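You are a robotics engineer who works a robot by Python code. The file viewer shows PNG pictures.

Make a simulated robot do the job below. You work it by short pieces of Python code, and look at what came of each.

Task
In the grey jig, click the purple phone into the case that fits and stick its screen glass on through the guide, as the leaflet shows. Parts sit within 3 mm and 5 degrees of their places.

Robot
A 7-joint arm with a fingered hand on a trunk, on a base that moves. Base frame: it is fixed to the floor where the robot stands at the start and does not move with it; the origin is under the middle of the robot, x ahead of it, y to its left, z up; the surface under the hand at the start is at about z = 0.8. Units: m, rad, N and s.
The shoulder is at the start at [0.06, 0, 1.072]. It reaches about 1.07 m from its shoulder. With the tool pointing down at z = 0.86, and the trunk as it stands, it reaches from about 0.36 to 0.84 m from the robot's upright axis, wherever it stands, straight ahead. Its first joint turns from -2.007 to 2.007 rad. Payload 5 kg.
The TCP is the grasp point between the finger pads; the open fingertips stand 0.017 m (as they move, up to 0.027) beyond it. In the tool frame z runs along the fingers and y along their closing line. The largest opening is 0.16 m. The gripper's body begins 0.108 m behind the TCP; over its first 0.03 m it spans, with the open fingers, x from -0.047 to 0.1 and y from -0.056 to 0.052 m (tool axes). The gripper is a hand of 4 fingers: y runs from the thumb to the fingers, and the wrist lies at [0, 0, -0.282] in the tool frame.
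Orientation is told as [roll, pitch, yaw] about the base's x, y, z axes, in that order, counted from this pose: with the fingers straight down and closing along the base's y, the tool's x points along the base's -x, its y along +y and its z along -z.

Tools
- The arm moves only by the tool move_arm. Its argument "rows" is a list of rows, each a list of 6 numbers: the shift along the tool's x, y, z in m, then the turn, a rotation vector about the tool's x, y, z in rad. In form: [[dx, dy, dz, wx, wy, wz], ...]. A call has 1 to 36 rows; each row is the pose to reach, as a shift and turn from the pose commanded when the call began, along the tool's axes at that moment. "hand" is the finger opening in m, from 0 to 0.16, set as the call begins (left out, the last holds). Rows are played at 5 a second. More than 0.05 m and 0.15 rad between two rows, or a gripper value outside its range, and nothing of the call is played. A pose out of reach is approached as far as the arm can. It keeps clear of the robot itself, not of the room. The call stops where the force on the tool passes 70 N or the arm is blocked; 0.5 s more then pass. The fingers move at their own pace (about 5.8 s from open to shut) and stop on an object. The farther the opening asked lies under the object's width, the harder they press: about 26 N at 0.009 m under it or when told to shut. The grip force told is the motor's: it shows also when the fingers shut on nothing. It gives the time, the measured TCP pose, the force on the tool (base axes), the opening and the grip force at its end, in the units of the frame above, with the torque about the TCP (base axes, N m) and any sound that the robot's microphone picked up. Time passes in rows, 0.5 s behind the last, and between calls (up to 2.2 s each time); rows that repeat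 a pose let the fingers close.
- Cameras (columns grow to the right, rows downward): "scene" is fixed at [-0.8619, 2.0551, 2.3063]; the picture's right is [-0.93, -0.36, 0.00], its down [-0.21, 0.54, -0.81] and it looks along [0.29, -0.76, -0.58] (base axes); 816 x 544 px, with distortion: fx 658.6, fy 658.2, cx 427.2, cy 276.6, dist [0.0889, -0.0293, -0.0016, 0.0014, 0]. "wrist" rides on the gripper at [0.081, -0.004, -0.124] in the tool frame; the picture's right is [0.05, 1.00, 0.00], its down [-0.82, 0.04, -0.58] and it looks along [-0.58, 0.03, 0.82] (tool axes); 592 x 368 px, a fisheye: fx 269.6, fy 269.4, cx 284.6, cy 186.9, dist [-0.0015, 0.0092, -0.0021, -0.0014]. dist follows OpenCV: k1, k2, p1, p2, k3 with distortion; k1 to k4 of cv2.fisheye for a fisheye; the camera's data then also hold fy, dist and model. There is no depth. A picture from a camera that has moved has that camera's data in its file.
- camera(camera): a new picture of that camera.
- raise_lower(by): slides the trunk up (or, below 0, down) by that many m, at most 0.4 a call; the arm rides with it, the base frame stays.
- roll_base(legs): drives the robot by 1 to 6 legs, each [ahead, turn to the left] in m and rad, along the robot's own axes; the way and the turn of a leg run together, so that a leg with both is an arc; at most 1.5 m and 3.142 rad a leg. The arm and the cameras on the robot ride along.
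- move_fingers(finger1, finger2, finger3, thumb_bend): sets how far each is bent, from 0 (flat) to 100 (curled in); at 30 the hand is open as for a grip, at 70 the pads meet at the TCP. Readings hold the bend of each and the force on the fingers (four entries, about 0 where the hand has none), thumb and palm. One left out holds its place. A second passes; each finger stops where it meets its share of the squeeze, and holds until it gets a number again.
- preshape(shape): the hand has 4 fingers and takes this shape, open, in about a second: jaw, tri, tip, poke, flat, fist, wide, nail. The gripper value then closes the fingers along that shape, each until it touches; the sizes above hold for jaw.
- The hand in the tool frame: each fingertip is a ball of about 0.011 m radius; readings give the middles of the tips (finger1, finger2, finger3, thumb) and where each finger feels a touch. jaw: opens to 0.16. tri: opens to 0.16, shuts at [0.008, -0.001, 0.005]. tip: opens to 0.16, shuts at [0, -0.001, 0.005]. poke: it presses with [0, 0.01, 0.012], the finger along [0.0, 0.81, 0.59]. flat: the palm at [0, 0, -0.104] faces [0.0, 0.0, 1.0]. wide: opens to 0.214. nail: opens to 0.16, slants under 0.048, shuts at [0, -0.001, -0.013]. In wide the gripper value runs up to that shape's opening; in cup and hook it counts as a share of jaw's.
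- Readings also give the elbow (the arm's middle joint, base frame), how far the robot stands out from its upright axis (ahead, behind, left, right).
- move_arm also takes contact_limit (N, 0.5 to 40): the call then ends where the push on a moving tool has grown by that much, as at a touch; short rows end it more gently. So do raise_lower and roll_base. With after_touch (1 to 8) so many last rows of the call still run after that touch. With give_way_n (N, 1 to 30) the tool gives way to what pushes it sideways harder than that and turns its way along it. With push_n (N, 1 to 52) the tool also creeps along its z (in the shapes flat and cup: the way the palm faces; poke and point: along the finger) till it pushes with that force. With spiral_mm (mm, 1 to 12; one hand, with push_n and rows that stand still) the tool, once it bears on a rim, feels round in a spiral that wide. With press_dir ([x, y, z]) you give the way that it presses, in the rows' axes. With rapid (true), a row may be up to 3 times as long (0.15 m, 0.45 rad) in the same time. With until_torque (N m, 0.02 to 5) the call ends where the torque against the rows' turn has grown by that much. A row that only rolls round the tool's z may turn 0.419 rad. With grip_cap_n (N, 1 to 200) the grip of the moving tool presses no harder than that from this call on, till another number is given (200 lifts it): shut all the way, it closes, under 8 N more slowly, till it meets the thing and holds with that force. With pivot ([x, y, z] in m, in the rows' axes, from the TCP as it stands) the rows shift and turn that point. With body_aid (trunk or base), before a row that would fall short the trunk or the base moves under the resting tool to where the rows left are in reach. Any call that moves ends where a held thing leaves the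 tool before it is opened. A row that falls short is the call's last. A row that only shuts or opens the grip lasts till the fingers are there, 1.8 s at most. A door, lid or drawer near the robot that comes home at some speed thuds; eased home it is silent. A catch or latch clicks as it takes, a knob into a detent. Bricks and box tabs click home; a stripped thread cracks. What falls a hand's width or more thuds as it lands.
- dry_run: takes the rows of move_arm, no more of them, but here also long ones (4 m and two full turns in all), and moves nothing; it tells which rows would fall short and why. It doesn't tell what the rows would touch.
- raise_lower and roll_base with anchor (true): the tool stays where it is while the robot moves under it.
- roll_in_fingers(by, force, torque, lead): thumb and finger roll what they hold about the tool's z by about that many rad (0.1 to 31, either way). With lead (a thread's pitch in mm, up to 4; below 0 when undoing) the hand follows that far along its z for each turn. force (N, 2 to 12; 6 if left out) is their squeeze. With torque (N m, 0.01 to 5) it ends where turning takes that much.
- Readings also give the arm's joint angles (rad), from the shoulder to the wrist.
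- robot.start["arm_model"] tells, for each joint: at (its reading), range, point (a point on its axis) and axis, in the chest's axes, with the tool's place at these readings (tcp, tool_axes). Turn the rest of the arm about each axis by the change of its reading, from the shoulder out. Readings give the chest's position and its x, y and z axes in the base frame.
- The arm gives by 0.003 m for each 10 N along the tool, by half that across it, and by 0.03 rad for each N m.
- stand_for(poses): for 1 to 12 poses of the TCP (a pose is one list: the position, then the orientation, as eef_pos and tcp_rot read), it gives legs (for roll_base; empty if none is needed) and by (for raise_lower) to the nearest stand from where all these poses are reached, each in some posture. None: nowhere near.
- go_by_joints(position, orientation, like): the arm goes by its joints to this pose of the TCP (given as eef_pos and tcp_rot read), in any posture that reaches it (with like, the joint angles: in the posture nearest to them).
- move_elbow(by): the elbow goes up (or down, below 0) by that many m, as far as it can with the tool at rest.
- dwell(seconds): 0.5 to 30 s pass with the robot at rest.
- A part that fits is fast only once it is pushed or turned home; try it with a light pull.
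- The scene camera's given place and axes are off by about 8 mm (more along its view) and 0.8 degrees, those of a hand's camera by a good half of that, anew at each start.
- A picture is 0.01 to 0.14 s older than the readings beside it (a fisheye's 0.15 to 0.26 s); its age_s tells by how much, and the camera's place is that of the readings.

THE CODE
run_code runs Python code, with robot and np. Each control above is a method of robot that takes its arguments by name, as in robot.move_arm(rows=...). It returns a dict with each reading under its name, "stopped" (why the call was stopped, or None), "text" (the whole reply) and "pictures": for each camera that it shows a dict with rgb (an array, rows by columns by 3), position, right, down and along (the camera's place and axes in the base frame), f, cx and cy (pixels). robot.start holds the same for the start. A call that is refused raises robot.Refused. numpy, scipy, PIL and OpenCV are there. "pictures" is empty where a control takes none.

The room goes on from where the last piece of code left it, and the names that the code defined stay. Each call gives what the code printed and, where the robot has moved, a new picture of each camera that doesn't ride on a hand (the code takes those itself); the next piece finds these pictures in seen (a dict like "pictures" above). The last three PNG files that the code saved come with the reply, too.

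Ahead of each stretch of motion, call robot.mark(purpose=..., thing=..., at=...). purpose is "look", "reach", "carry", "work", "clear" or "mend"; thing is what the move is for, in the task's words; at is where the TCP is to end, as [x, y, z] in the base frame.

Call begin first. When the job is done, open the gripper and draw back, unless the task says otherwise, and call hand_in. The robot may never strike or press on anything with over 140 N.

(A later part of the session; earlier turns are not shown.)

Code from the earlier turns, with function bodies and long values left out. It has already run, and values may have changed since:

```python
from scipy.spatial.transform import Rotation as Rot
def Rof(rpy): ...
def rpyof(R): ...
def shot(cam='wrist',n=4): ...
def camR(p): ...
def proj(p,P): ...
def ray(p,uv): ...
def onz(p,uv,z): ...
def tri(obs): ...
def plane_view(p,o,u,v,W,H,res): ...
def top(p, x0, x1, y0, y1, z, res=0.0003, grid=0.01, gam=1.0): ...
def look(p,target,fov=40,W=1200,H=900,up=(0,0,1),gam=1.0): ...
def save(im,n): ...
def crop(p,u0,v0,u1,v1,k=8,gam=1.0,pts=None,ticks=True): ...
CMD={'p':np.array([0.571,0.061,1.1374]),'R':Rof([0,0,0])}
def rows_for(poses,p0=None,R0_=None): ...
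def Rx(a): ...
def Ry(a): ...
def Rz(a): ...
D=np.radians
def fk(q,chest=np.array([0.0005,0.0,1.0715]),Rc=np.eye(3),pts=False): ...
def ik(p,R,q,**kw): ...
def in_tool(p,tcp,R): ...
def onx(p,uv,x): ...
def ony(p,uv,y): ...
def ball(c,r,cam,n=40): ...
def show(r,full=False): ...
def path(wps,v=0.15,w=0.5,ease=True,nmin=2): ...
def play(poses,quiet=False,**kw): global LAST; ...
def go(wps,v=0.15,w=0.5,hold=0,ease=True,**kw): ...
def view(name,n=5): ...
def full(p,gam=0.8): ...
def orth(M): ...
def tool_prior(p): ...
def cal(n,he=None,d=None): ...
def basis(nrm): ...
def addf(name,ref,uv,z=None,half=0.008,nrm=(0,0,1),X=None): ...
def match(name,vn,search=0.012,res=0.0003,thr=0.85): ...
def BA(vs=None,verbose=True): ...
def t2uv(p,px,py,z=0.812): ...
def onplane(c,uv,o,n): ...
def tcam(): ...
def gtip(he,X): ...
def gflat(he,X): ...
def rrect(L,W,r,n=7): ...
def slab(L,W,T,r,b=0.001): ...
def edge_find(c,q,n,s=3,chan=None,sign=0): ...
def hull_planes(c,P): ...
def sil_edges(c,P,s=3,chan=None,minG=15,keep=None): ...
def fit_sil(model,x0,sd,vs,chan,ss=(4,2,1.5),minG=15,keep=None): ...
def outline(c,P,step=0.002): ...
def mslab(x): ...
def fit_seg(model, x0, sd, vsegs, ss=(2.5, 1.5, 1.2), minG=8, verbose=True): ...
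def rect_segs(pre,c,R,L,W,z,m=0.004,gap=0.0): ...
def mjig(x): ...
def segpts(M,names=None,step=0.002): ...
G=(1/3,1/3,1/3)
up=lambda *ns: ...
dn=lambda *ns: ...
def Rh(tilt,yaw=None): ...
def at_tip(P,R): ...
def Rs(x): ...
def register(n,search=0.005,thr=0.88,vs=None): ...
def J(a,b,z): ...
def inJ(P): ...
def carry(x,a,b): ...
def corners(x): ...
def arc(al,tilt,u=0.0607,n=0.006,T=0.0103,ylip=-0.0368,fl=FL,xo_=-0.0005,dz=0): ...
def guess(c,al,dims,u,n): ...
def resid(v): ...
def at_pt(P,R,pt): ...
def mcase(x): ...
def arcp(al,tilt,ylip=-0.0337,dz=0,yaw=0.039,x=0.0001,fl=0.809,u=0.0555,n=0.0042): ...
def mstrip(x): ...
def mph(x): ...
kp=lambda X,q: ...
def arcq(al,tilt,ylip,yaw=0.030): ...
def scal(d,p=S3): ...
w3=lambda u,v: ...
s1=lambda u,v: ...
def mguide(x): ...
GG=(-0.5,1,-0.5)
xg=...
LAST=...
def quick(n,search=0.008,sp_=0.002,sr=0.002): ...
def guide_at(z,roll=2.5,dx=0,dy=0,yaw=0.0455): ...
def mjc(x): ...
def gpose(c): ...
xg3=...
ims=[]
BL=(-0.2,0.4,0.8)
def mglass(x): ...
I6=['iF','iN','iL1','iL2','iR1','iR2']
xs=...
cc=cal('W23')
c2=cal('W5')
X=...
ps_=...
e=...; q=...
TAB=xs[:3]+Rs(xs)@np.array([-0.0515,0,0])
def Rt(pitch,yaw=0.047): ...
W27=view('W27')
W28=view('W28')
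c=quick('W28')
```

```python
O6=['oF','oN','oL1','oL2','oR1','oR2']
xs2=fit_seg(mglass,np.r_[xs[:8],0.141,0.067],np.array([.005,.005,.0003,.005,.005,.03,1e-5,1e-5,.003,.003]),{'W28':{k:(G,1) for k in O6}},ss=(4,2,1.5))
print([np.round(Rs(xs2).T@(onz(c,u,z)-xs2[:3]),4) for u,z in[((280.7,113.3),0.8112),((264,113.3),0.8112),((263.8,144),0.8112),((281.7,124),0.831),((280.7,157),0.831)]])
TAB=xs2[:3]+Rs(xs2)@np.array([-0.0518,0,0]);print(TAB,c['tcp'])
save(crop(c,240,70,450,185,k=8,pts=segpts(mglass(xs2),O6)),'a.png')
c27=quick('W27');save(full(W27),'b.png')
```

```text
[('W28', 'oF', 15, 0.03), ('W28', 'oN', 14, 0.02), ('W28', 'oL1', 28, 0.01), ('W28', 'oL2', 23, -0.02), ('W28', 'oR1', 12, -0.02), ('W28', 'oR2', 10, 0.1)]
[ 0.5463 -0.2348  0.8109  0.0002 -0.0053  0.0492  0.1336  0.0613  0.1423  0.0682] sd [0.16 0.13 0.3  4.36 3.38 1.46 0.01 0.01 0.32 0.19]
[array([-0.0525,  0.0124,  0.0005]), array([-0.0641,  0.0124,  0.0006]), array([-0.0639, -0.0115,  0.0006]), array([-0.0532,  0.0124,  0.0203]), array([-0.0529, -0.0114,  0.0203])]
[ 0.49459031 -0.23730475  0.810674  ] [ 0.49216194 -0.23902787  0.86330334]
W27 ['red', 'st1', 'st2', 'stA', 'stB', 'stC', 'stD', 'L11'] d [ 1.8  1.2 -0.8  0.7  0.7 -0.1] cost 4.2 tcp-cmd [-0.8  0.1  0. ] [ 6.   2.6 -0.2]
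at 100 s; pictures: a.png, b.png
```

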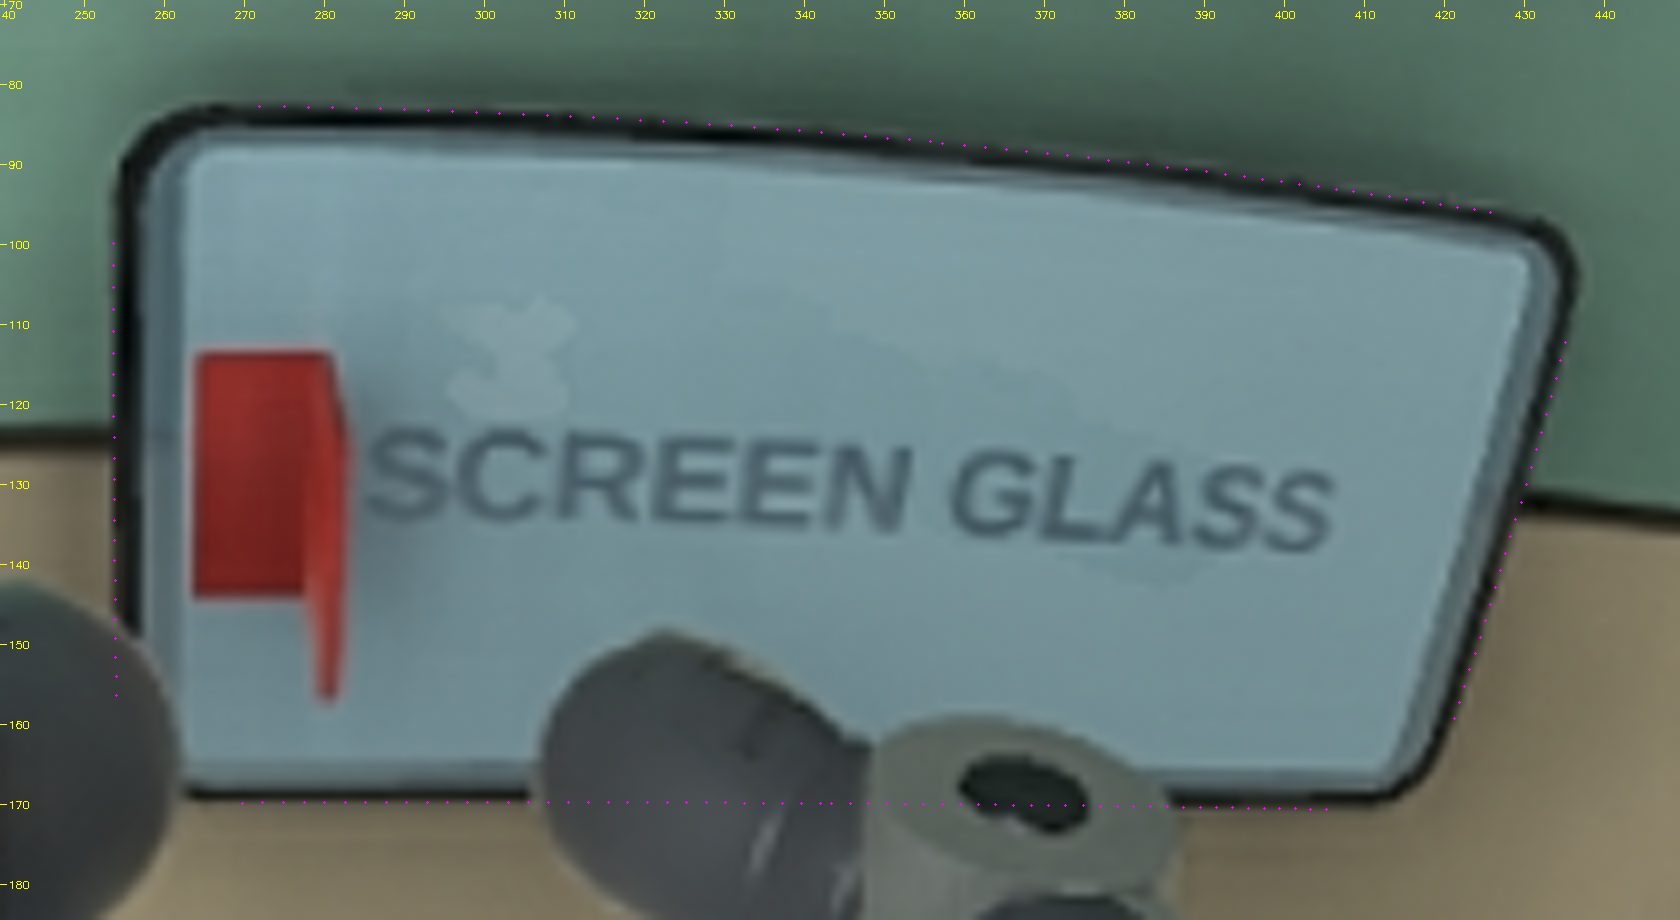

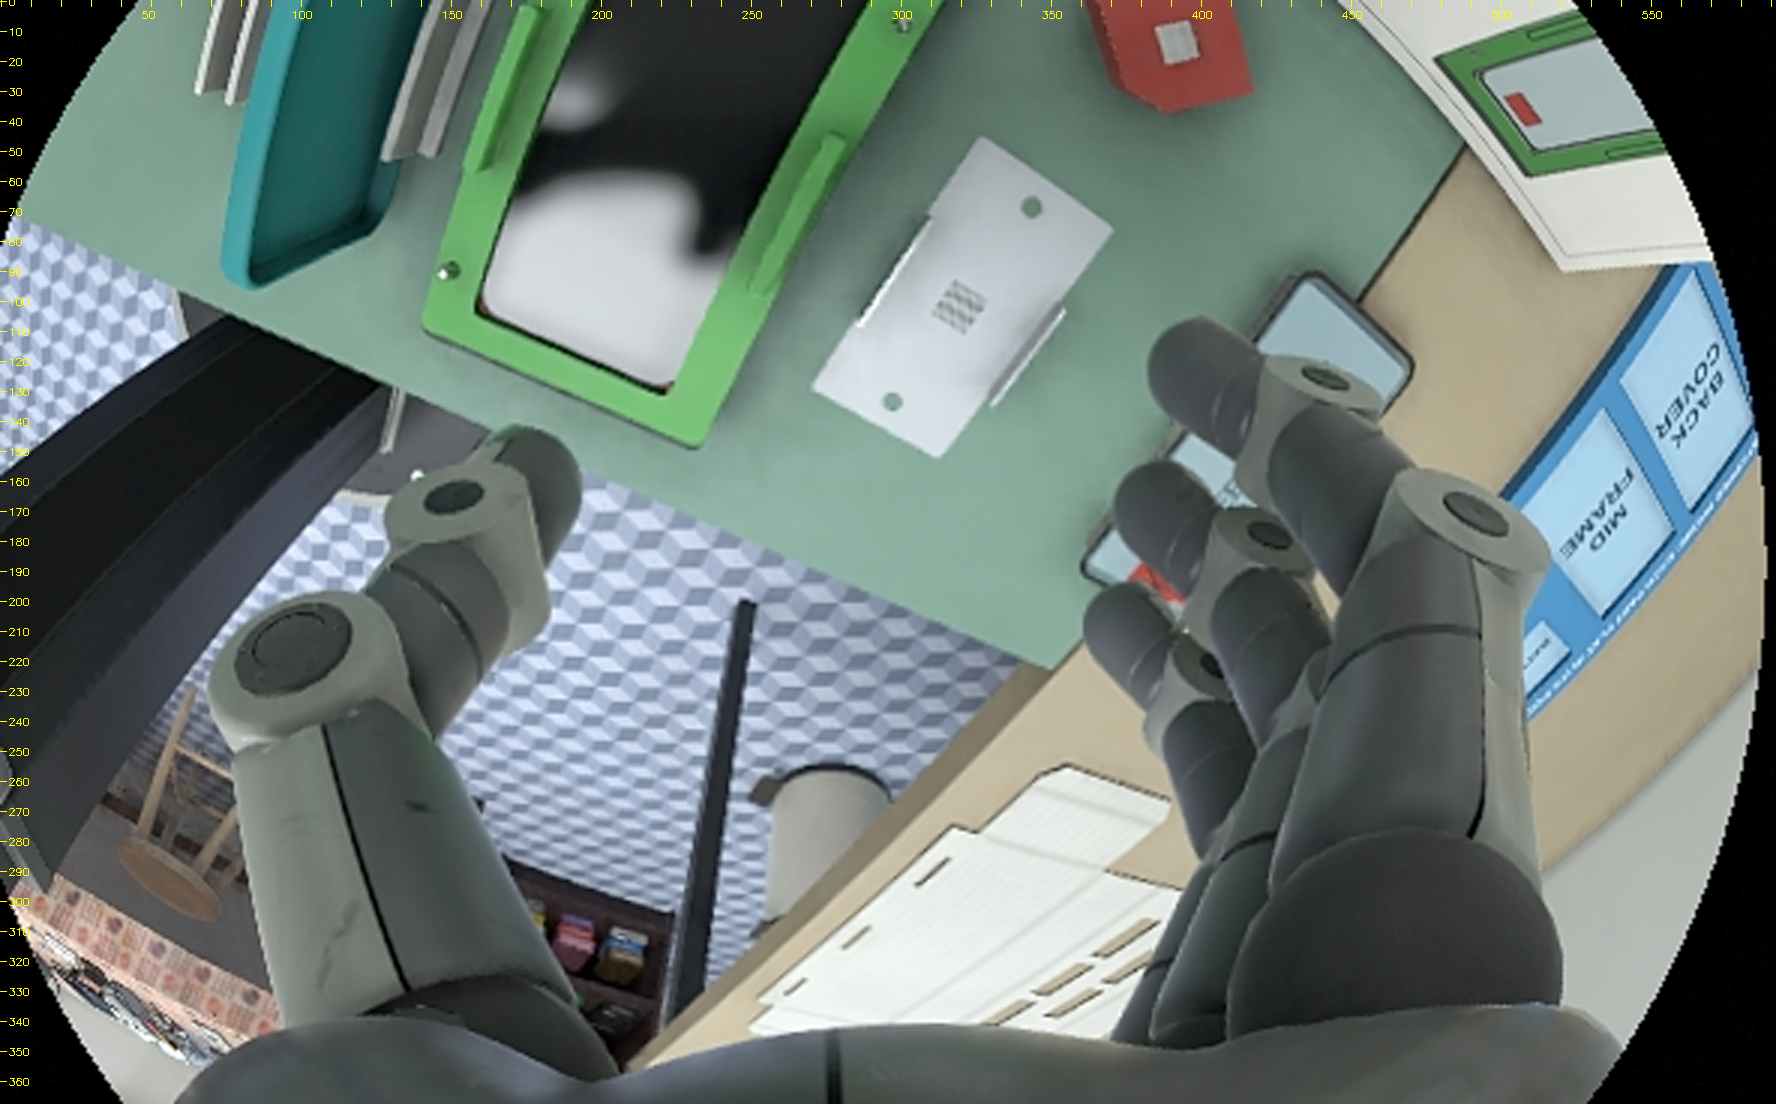

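```python
tgt=CMD['p']+np.array([0.4933,-0.2370,0.8318])-c['tcp']
r=go([(tgt,Rt(5,0.052))],v=0.05,contact_limit=3)
r=play([(CMD['p'],CMD['R'])]*6,hand=0.0,grip_cap_n=16)
W29=view('W29');W29['loaded']=True;c=quick('W29')
xs3=fit_seg(mglass,xs2,np.array([.005,.005,.003,.03,.05,.05,1e-5,1e-5,1e-5,1e-5]),{'W29':{k:(G,1) for k in O6}},ss=(5,3,2,1.5),minG=15)
save(crop(c,0,0,592,368,k=3,gam=0.8,pts=segpts(mglass(xs3),O6)),'a.png')
```

```text
{'stopped': None, 'time_s': 101.9, 'eef_pos': [0.4904, -0.2377, 0.8336], 'tcp_rot': [0.083, -0.003, -1.521], 'contact_force': [0.3, -0.1, 0.3], 'moment': [0.01, -0.01, 0.0], 'finger_gap': 0.0255, 'grasp_force': 0.1, 'finger forces': [0.1, 0.1, 0.0, 0.1, 0.0, 0.1], 'fingertips': [[0.0299, 0.1234, -0.0135], [-0.0003, 0.0224, 0.0056], [-0.0301, 0.125, -0.014], [0.0, -0.0252, 0.0041]], 'joint angles': [1.108, 0.859, -0.031, 1.286, -0.187, 1.131, -1.541]}
{"joints allow a turn about the tool's z of": [5.76, -1.745]}
cmd [ 0.4941 -0.2354  0.833 ] [ 0.087  0.    -1.519]
{'stopped': None, 'time_s': 104.4, 'eef_pos': [0.4903, -0.2379, 0.8333], 'tcp_rot': [0.083, -0.003, -1.521], 'contact_force': [0.1, -0.3, 0.5], 'moment': [0.02, 0.0, -0.01], 'finger_gap': 0.0002, 'grasp_force': 16.3, 'finger forces': [0.0, 13.6, 0.0, 0.1, 13.6, 0.0], 'fingertips': [[0.0303, 0.1002, 0.0033], [0.0003, 0.008, 0.0058], [-0.0302, 0.1003, 0.0023], [-0.0005, -0.0108, 0.004]], 'joint angles': [1.108, 0.859, -0.031, 1.286, -0.187, 1.129, -1.541]}
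{'mean force': [0.13, 0.25, 0.12], 'touch': [None, [0.0007, 0.0001, 0.0047], None, [0.0006, -0.0018, 0.004]], "joints allow a turn about the tool's z of": [5.76, -1.745]}
cmd [ 0.4941 -0.2354  0.833 ] [ 0.087  0.    -1.519]
W29 ['stA', 'L11'] d [ 1.3 -0.2 -0.6 -0.7  0.3  3. ] cost 3.0 tcp-cmd [-2.2 -2.2 -0.3] [-3.5  2.6  0.7]
[('W29', 'oF', 12, -0.01), ('W29', 'oN', 8, -0.03), ('W29', 'oL1', 33, 0.05), ('W29', 'oL2', 25, -0.07), ('W29', 'oR1', 14, 0.01), ('W29', 'oR2', 16, -0.01)]
[ 0.5453 -0.2349  0.8119  0.0049  0.0089  0.0532  0.1336  0.0613  0.1423  0.0682] sd [0.07 0.13 0.3  4.38 3.02 1.54 0.01 0.01 0.01 0.01]
at 104 s; pictures: scene, a.png
```

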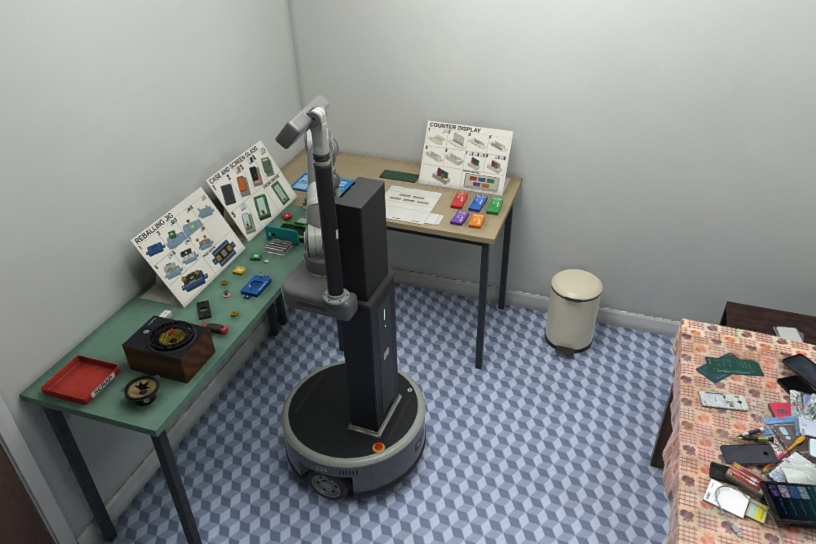

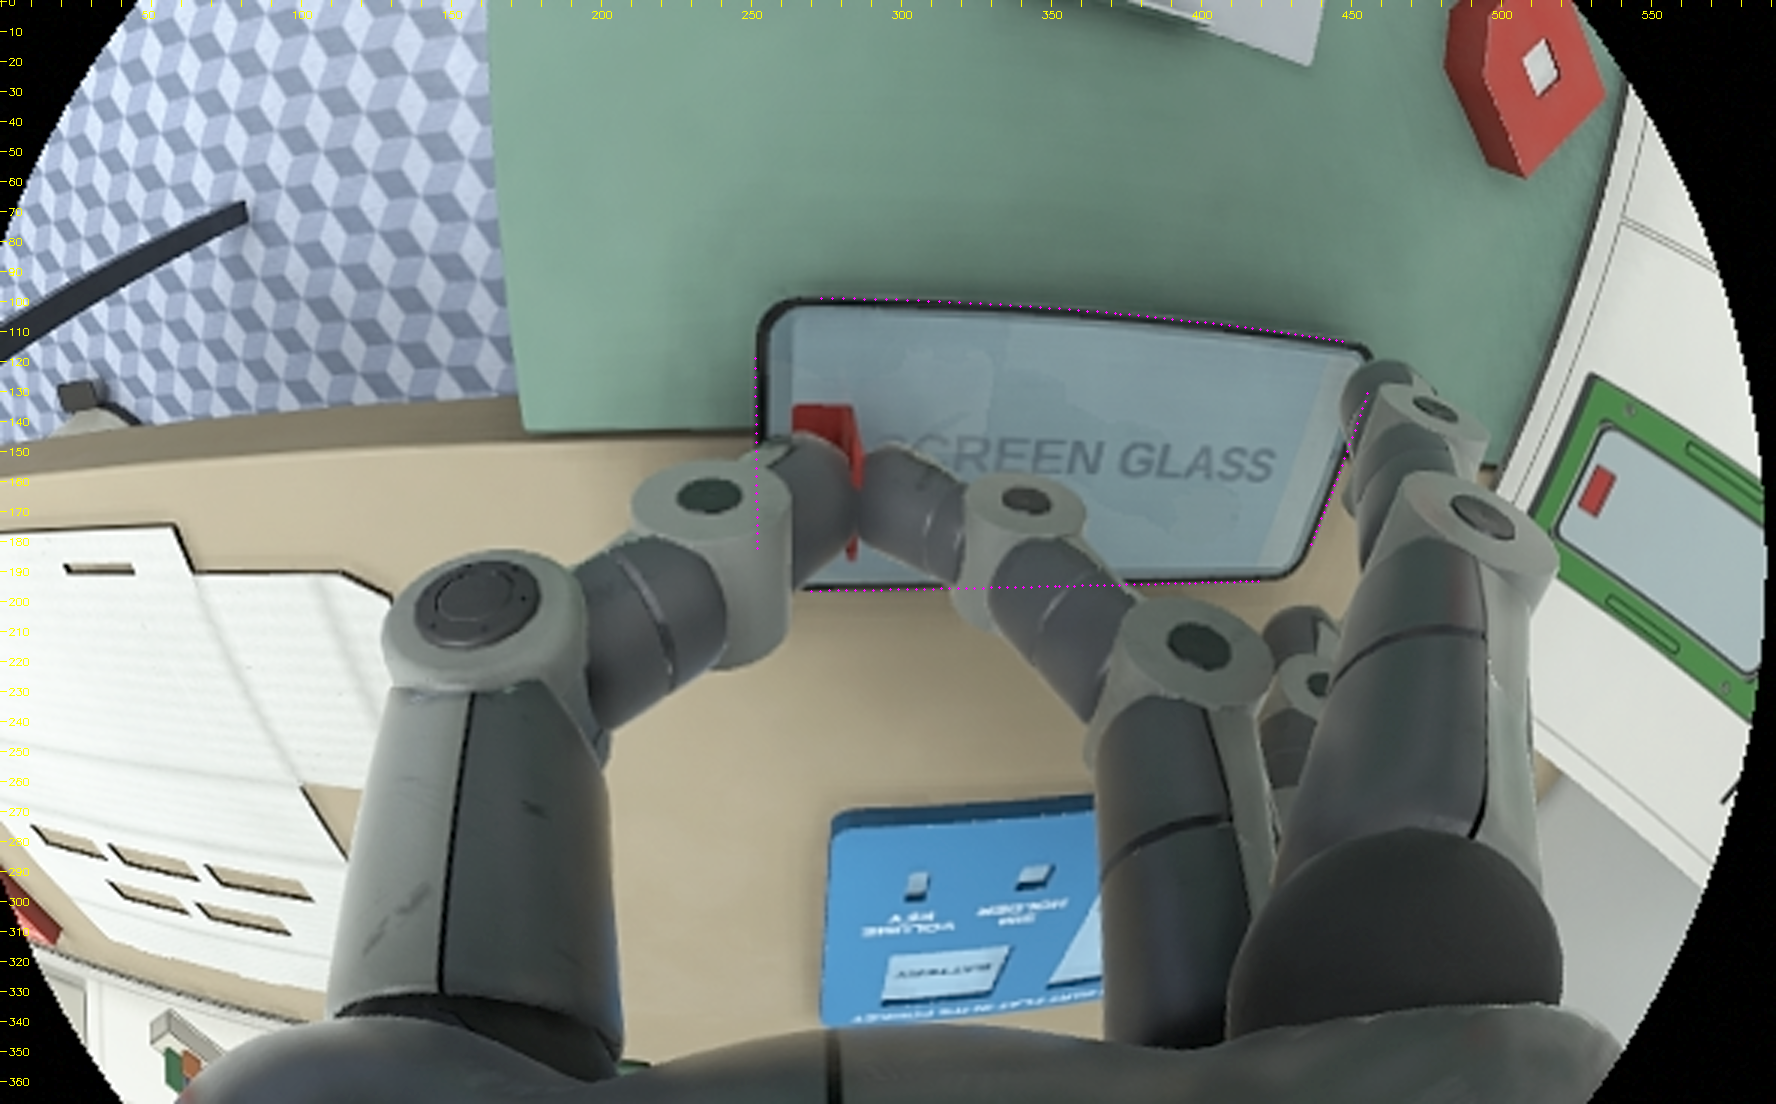

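```python
robot.mark(purpose='carry',thing='screen glass',at=list(map(float,J(-0.053,0,0.84))))
r=go([(CMD['p']+[0,0.0,0.02],CMD['R']),(CMD['p']+[-0.001,0.012,0.05],CMD['R'])],v=0.06)
W30=view('W30');W30['loaded']=True;c=quick('W30')
SGL=np.array([.005,.005,.01,.05,.1,.05,1e-5,1e-5,1e-5,1e-5])
xs4=fit_seg(mglass,carry(xs3,cal('W29'),c),SGL,{'W30':{k:(G,1) for k in O6}},ss=(6,4,2,1.5),minG=15)
save(crop(c,0,0,592,368,k=3,gam=0.8,pts=segpts(mglass(xs4),O6)),'a.png')
```

```text
{'stopped': None, 'time_s': 106.3, 'eef_pos': [0.4891, -0.2262, 0.884], 'tcp_rot': [0.082, 0.003, -1.522], 'contact_force': [0.4, 0.0, -0.2], 'moment': [-0.04, -0.03, 0.01], 'finger_gap': 0.0002, 'grasp_force': 16.1, 'finger forces': [0.0, 13.5, 0.1, 0.1, 13.5, 0.0], 'fingertips': [[0.0304, 0.0981, 0.0029], [0.0003, 0.008, 0.0058], [-0.03, 0.0934, 0.0038], [-0.0005, -0.0108, 0.004]], 'joint angles': [1.098, 0.771, -0.037, 1.307, -0.216, 1.216, -1.557]}
{'touch': [None, [-0.0009, -0.0004, 0.0046], None, [0.0003, -0.0006, 0.0039]], "joints allow a turn about the tool's z of": [5.934, -1.745]}
cmd [ 0.4931 -0.2234  0.883 ] [ 0.087  0.    -1.519]
W30 ['red', 'stA', 'stD'] d [ 0.9 -0.1 -2.  -1.   1.3 -1.9] cost 7.4 tcp-cmd [-3.  -2.4 -1.1] [ 2.   5.7 -4. ]
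[('W30', 'oF', 13, 0.05), ('W30', 'oN', 10, 0.02), ('W30', 'oL1', 32, -0.02), ('W30', 'oL2', 24, -0.03), ('W30', 'oR1', 16, 0.0), ('W30', 'oR2', 16, -0.03)]
[ 0.5432 -0.224   0.8578 -0.0201  0.0274  0.0498  0.1336  0.0613  0.1423  0.0682] sd [0.07 0.1  0.23 3.6  3.16 1.59 0.01 0.01 0.01 0.01]
at 106 s; pictures: scene, a.png
```

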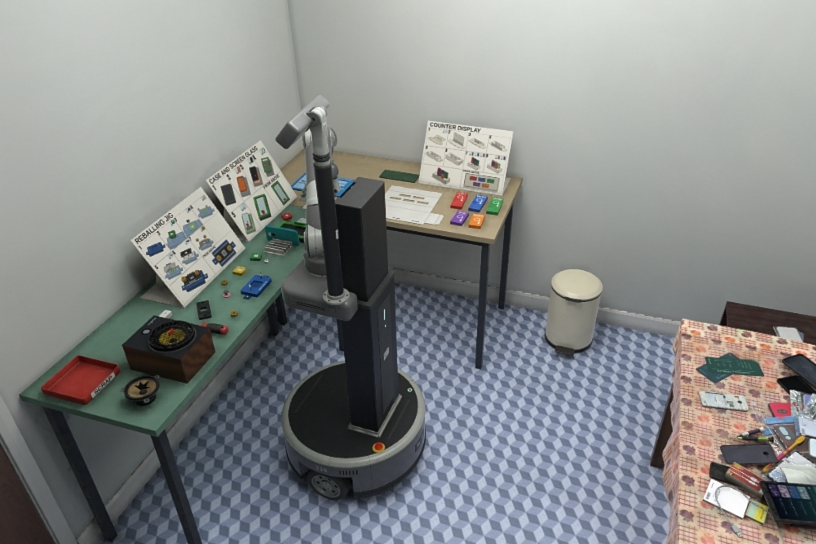

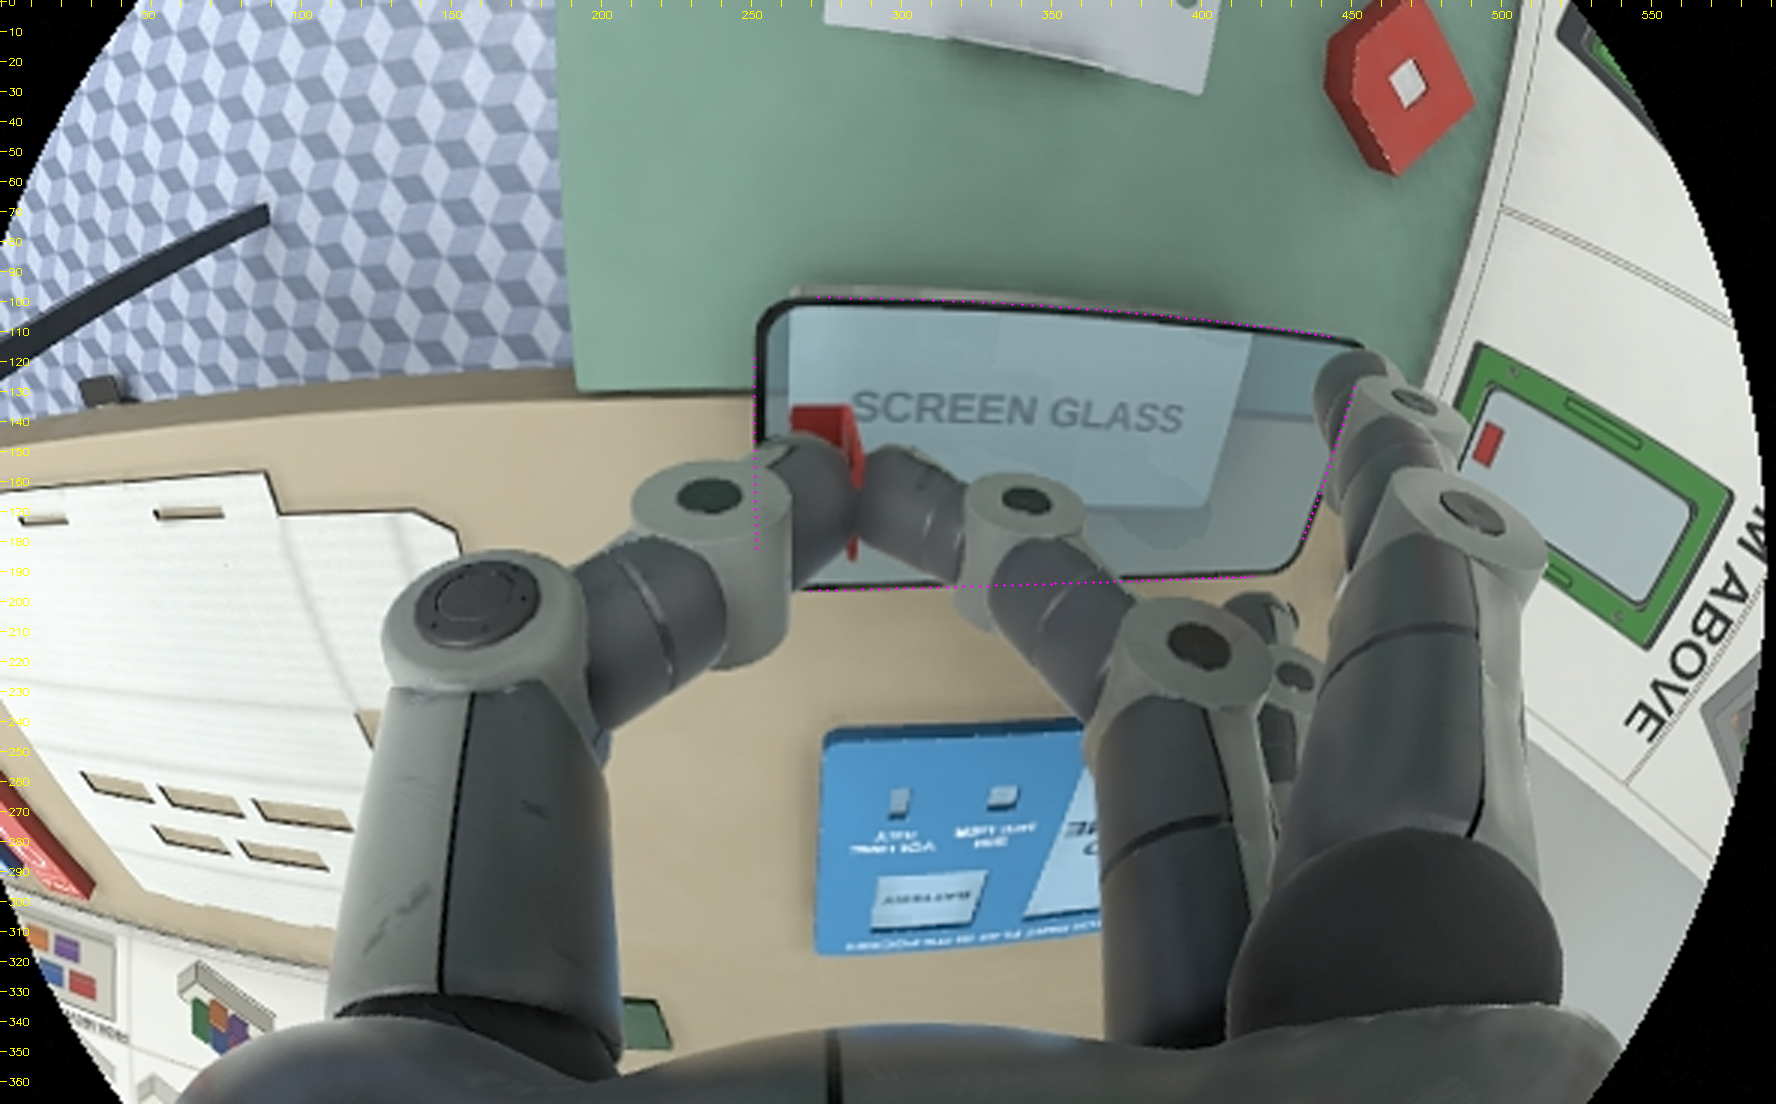

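```python
SGL=np.array([.003,.003,.005,.002,.1,.05,1e-5,1e-5,1e-5,1e-5])
g=carry(xs3,cal('W29'),c);g[3]=0.0
xs4=fit_seg(mglass,g,SGL,{'W30':{k:(G,1) for k in O6}},ss=(6,4,2,1.5),minG=15)
ST=c['R'].T@(xs4[:3]-c['tcp']);SR=c['R'].T@Rs(xs4)
CMD['p']=c['tcp'].copy();CMD['R']=c['R'].copy()
def glass_at(z,dx=0.0005,dy=0,yaw=0.049,pitch=0.0):
    R=Rz(yaw)@Ry(pitch)@SR.T;return J(dx,dy,z)-R@ST,R
r=go([glass_at(0.866,0,-0.12),glass_at(0.86,0,-0.015),glass_at(0.846),glass_at(0.834)],v=0.085)
W31=view('W31');W31['loaded']=True;c=quick('W31');save(full(W31,0.7),'a.png')
def spose(c): return np.r_[c['tcp']+c['R']@ST,Rot.from_matrix(c['R']@SR).as_euler('xyz'),xs4[6:]]
save(crop(c,220,50,490,220,k=7,gam=0.6,pts=segpts(mglass(spose(c)),O6)+segpts(mguide(xg3))),'b.png')
```

```text
[('W30', 'oF', 10, -0.17), ('W30', 'oN', 10, 0.02), ('W30', 'oL1', 32, -0.01), ('W30', 'oL2', 24, -0.02), ('W30', 'oR1', 16, 0.0), ('W30', 'oR2', 16, -0.02)]
[ 0.5432 -0.2234  0.8594 -0.0001  0.0277  0.0498  0.1336  0.0613  0.1423  0.0682] sd [0.06 0.08 0.17 1.88 2.17 1.18 0.01 0.01 0.01 0.01]
{'stopped': None, 'time_s': 110.2, 'eef_pos': [0.4806, -0.0103, 0.8575], 'tcp_rot': [0.117, 0.002, -1.519], 'contact_force': [-0.5, 1.5, 0.5], 'moment': [0.0, 0.01, 0.03], 'finger_gap': 0.0002, 'grasp_force': 16.2, 'finger forces': [0.0, 13.1, 0.1, 0.1, 13.1, 0.0], 'fingertips': [[0.0301, 0.0953, 0.0037], [0.0003, 0.008, 0.0058], [-0.03, 0.0934, 0.0038], [-0.0005, -0.0108, 0.004]], 'joint angles': [0.963, 0.394, 0.016, 2.053, -0.037, 0.744, -1.304]}
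{'touch': [None, [0.0003, 0.0, 0.0051], None, [-0.0003, -0.0005, 0.0042]], "joints allow a turn about the tool's z of": [6.109, -2.443]}
cmd [ 0.4812 -0.0102  0.855 ] [ 0.109  0.002 -1.524]
W31 ['st2', 'stA', 'stB', 'stD', 'L0'] d [ 0.4 -0.9 -0.9  0.   0.6 -0.4] cost 3.4 tcp-cmd [-0.5 -0.3  1. ] [ 1.4 -6.1  3.3]
at 110 s; pictures: scene, a.png, b.png
```

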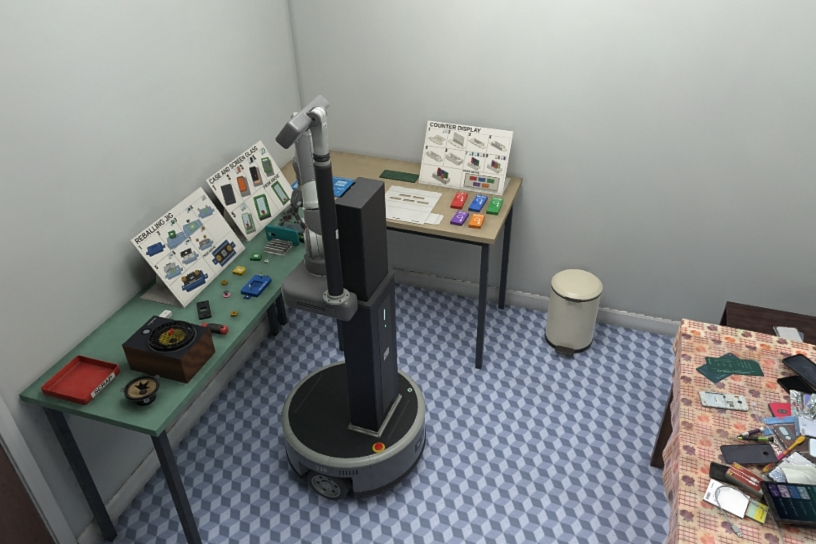

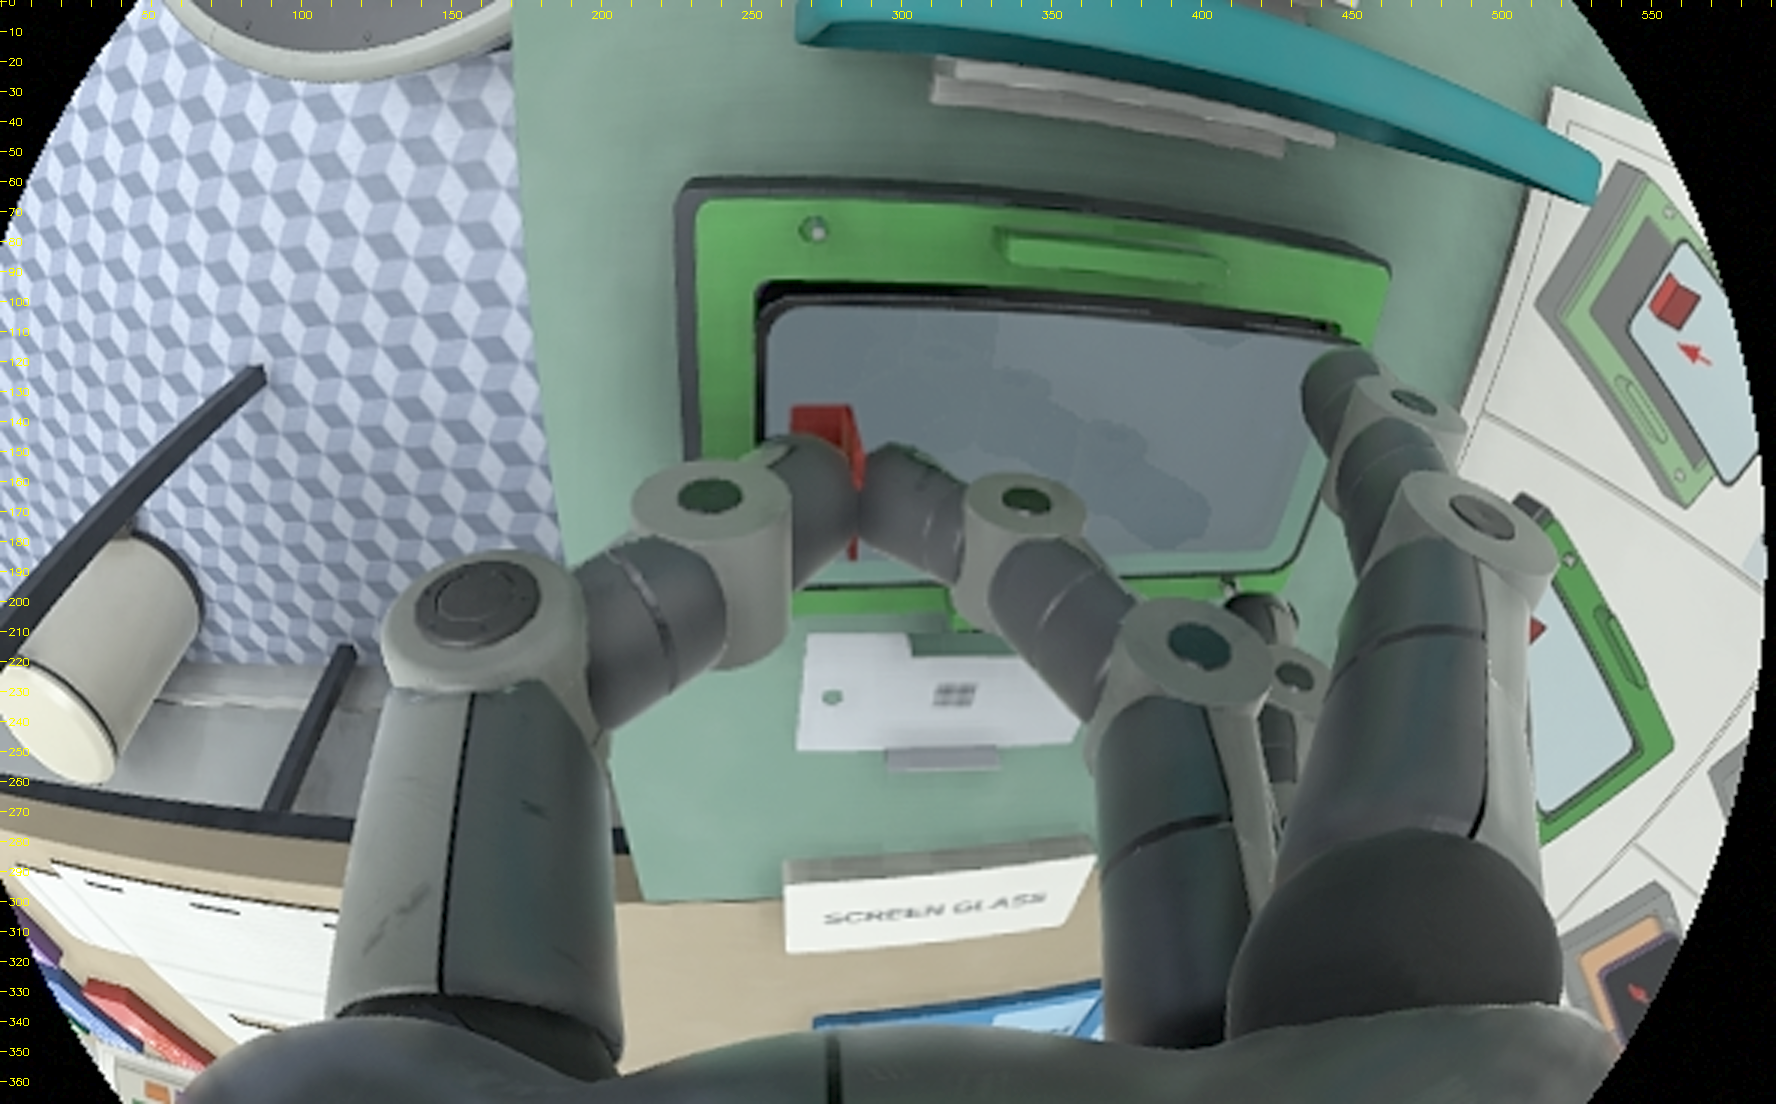

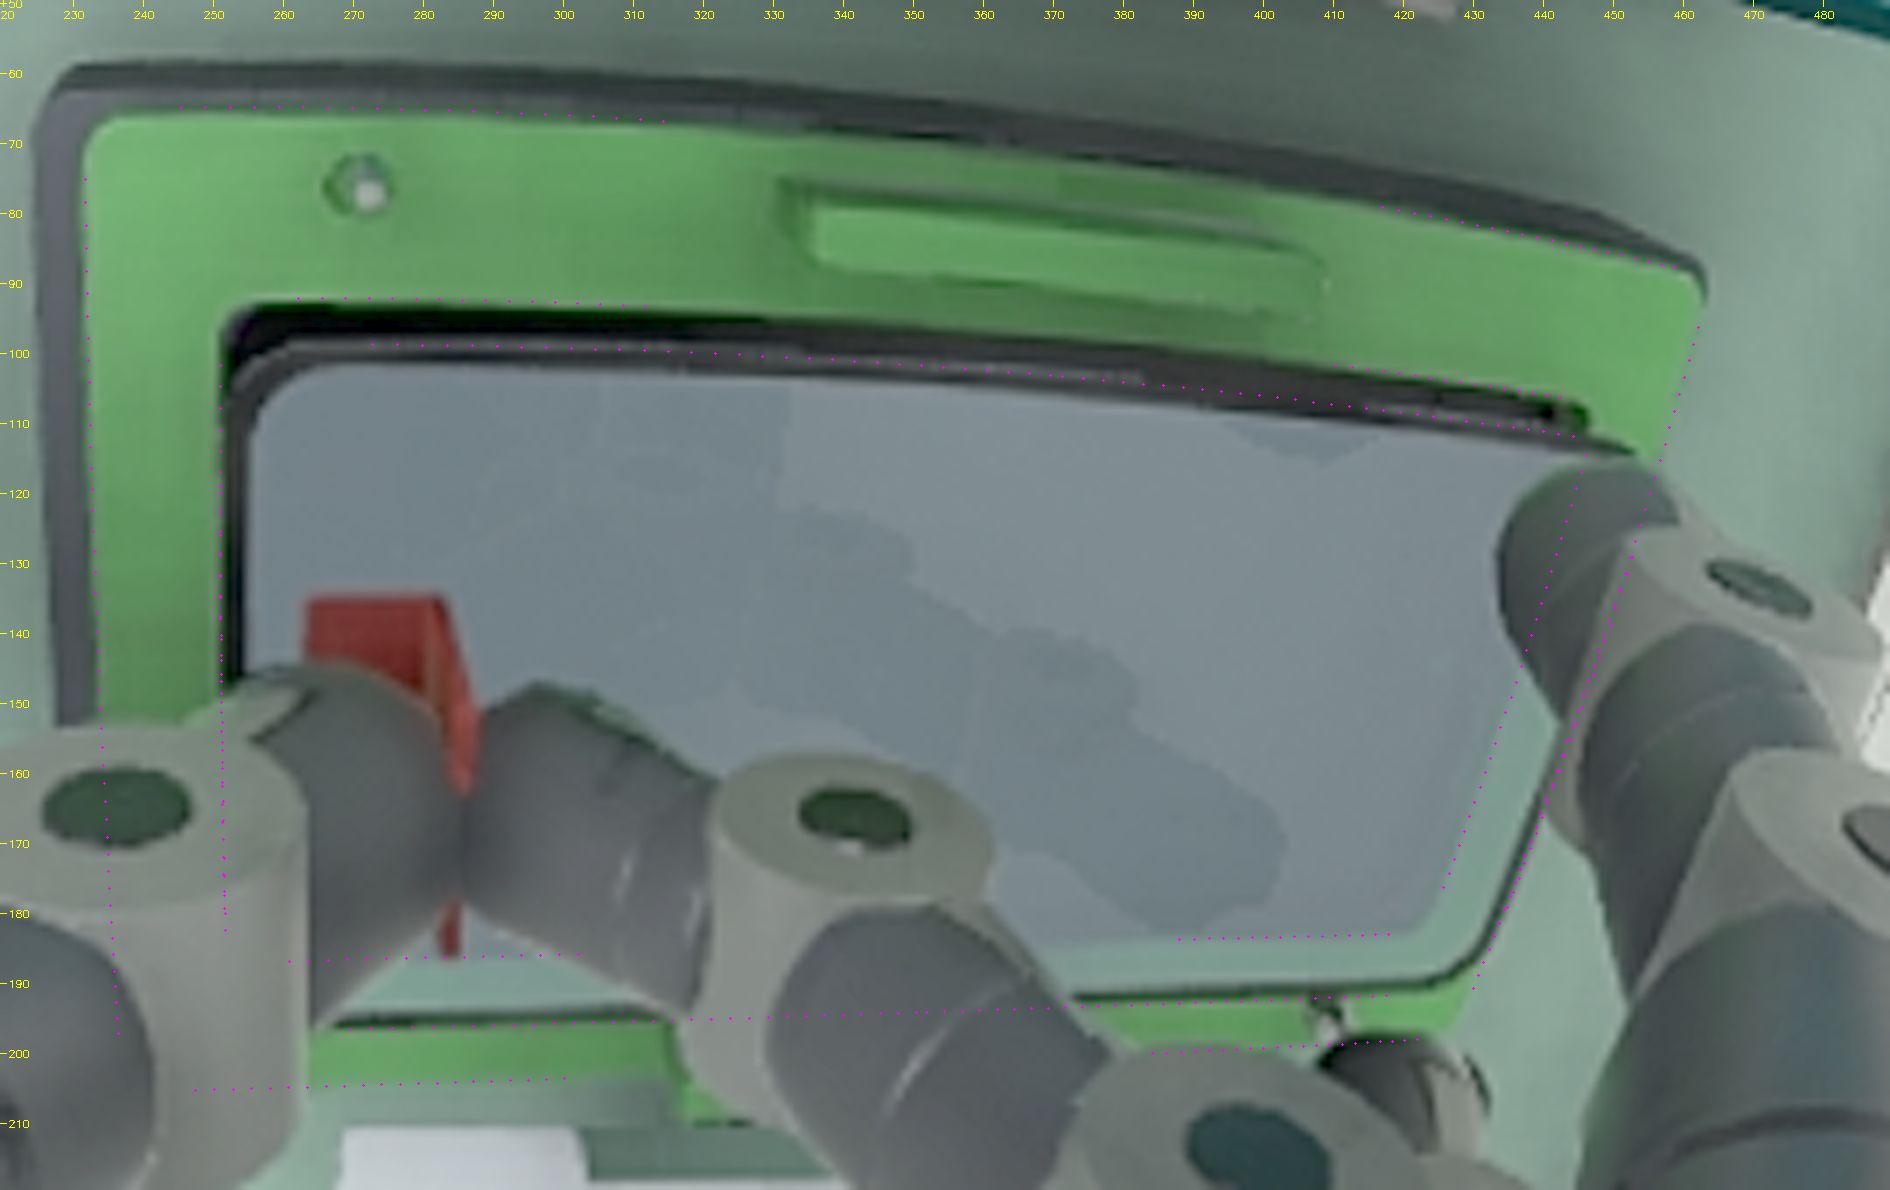

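```python
def mgv(x):
    R=Rs(x);T=lambda a,b:x[:3]+R@np.array([a,b,0]);L,W,l,w=x[6:10]/2
    return dict(oN=(T(-L,0.0),T(-L,0.045),-R[:,0]),wN=(T(-l,0.003),T(-l,0.028),-R[:,0]),oL=(T(-0.075,W),T(0.075,W),R[:,1]),wL=(T(-0.065,w),T(0.06,w),R[:,1]),
      oF=(T(L,0.034),T(L,0.046),R[:,0]),wF=(T(l,-0.028),T(l,-0.002),R[:,0]),wR1=(T(-0.051,-w),T(-0.040,-w),-R[:,1]),wR2=(T(0.022,-w),T(0.062,-w),-R[:,1]),oR1=(T(-0.06,-W),T(-0.025,-W),-R[:,1]))
SV={**{k:(GG,-1) for k in('oN','oL','oF','oR1')},**{k:(GG,1) for k in('wN','wL','wF','wR1','wR2')}}
def align(n):
    c=cal(n)
    xw=fit_seg(mgv,np.r_[J(0.0005,0,0.823),0,0,0.049,xg[6:]],np.array([.003,.003,.003,.003,.003,.02,1e-5,1e-5,1e-5,1e-5]),{n:SV},ss=(2.5,2,1.5),minG=5)
    s=spose(c);print('glass rpy',np.round(s[3:6],4),'guide',np.round(inJ(xw[:3]),4))
    for a in(-0.071,0,0.071): print(a,np.round(1e3*Rs(xw).T@(s[:3]+Rs(s)@np.array([a,0,0])-xw[:3]),2))
    return xw,s
xw,s_=align('W31')
xk=fit_seg(mglass,s_,np.array([.001,.001,.001,.002,.01,.01,1e-5,1e-5,1e-5,1e-5]),{'W31':{k:(G,1) for k in['oF','oR1','oR2']}},ss=(2,1.5),minG=15);print(np.round((xk-s_)[:6]*1e3,2))
```

```text
[('W31', 'oN', 22, 0.02), ('W31', 'oL', 70, 0.03), ('W31', 'oF', 4, -0.11), ('W31', 'oR1', 15, -0.17), ('W31', 'wN', 12, -0.11), ('W31', 'wL', 58, -0.02), ('W31', 'wF', 9, -0.05), ('W31', 'wR1', 5, 0.12), ('W31', 'wR2', 13, 0.22)]
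[ 0.5348 -0.0079  0.8231 -0.0008 -0.0001  0.0519  0.1657  0.102   0.143   0.0687] sd [0.03 0.04 0.12 1.81 1.57 0.58 0.01 0.01 0.01 0.01]
glass rpy [ 0.0011 -0.0061  0.0523] guide [ 0.0004 -0.0002  0.8231]
-0.071 [-71.3    0.11  11.82]
0 [-0.3   0.15 12.25]
0.071 [70.7   0.18 12.68]
[('W31', 'oF', 13, -0.07), ('W31', 'oR1', 14, -0.0), ('W31', 'oR2', 14, 0.01)]
[ 0.5333 -0.0084  0.8345  0.0002 -0.0101  0.0586  0.1336  0.0613  0.1423  0.0682] sd [0.69 0.48 0.65 1.99 7.1  5.52 0.01 0.01 0.01 0.01]
[-1.2  -0.58 -0.81 -0.92 -4.01  6.24]
at 110 s; pictures: none, as the robot has not moved
```

```python
r=go([(CMD['p']+[0.0004,-0.0001,-0.0095],Ry(0.004)@CMD['R'])],v=0.015,contact_limit=3)
W32=view('W32');W32['loaded']=True;c=quick('W32');xw,s_=align('W32')
save(crop(c,220,50,490,220,k=7,gam=0.6,pts=segpts(mglass(spose(c)),O6)+segpts(mgv(xw))),'b.png')
```

```text
{'stopped': None, 'time_s': 111.7, 'eef_pos': [0.4818, -0.0102, 0.8467], 'tcp_rot': [0.108, 0.002, -1.522], 'contact_force': [0.6, -0.1, -0.2], 'moment': [-0.01, 0.01, -0.02], 'finger_gap': 0.0002, 'grasp_force': 15.7, 'finger forces': [0.1, 13.1, 0.1, 0.1, 13.1, 0.0], 'fingertips': [[0.0298, 0.0942, 0.0058], [0.0003, 0.008, 0.0058], [-0.03, 0.0934, 0.0038], [-0.0005, -0.0108, 0.004]], 'joint angles': [0.949, 0.415, 0.01, 2.051, -0.04, 0.724, -1.283]}
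{'touch': [None, [-0.0002, 0.0001, 0.0052], None, [0.0001, -0.0004, 0.0045]], "joints allow a turn about the tool's z of": [6.109, -2.443]}
cmd [ 0.4816 -0.0103  0.8455] [ 0.105  0.003 -1.524]
W32 ['st2', 'stA', 'stB', 'stD', 'L6'] d [ 1.  -0.3 -0.7 -0.7  0.8 -0.6] cost 3.5 tcp-cmd [ 1.5 -0.   1. ] [-0.5 -2.4  1.2]
[('W32', 'oN', 23, 0.09), ('W32', 'oL', 74, 0.01), ('W32', 'oF', 5, -0.13), ('W32', 'oR1', 15, -0.14), ('W32', 'wN', 12, -0.29), ('W32', 'wL', 61, -0.0), ('W32', 'wR2', 14, 0.88)]
[ 0.5349 -0.0082  0.8227 -0.0017 -0.0021  0.0507  0.1657  0.102   0.143   0.0687] sd [0.04 0.04 0.11 1.91 2.04 0.65 0.01 0.01 0.01 0.01]
glass rpy [-0.0004  0.0016  0.0502] guide [ 0.0005 -0.0005  0.8227]
-0.071 [-69.09   0.33   2.96]
0 [1.91 0.3  2.7 ]
0.071 [72.91  0.26  2.44]
at 112 s; pictures: scene, b.png
```

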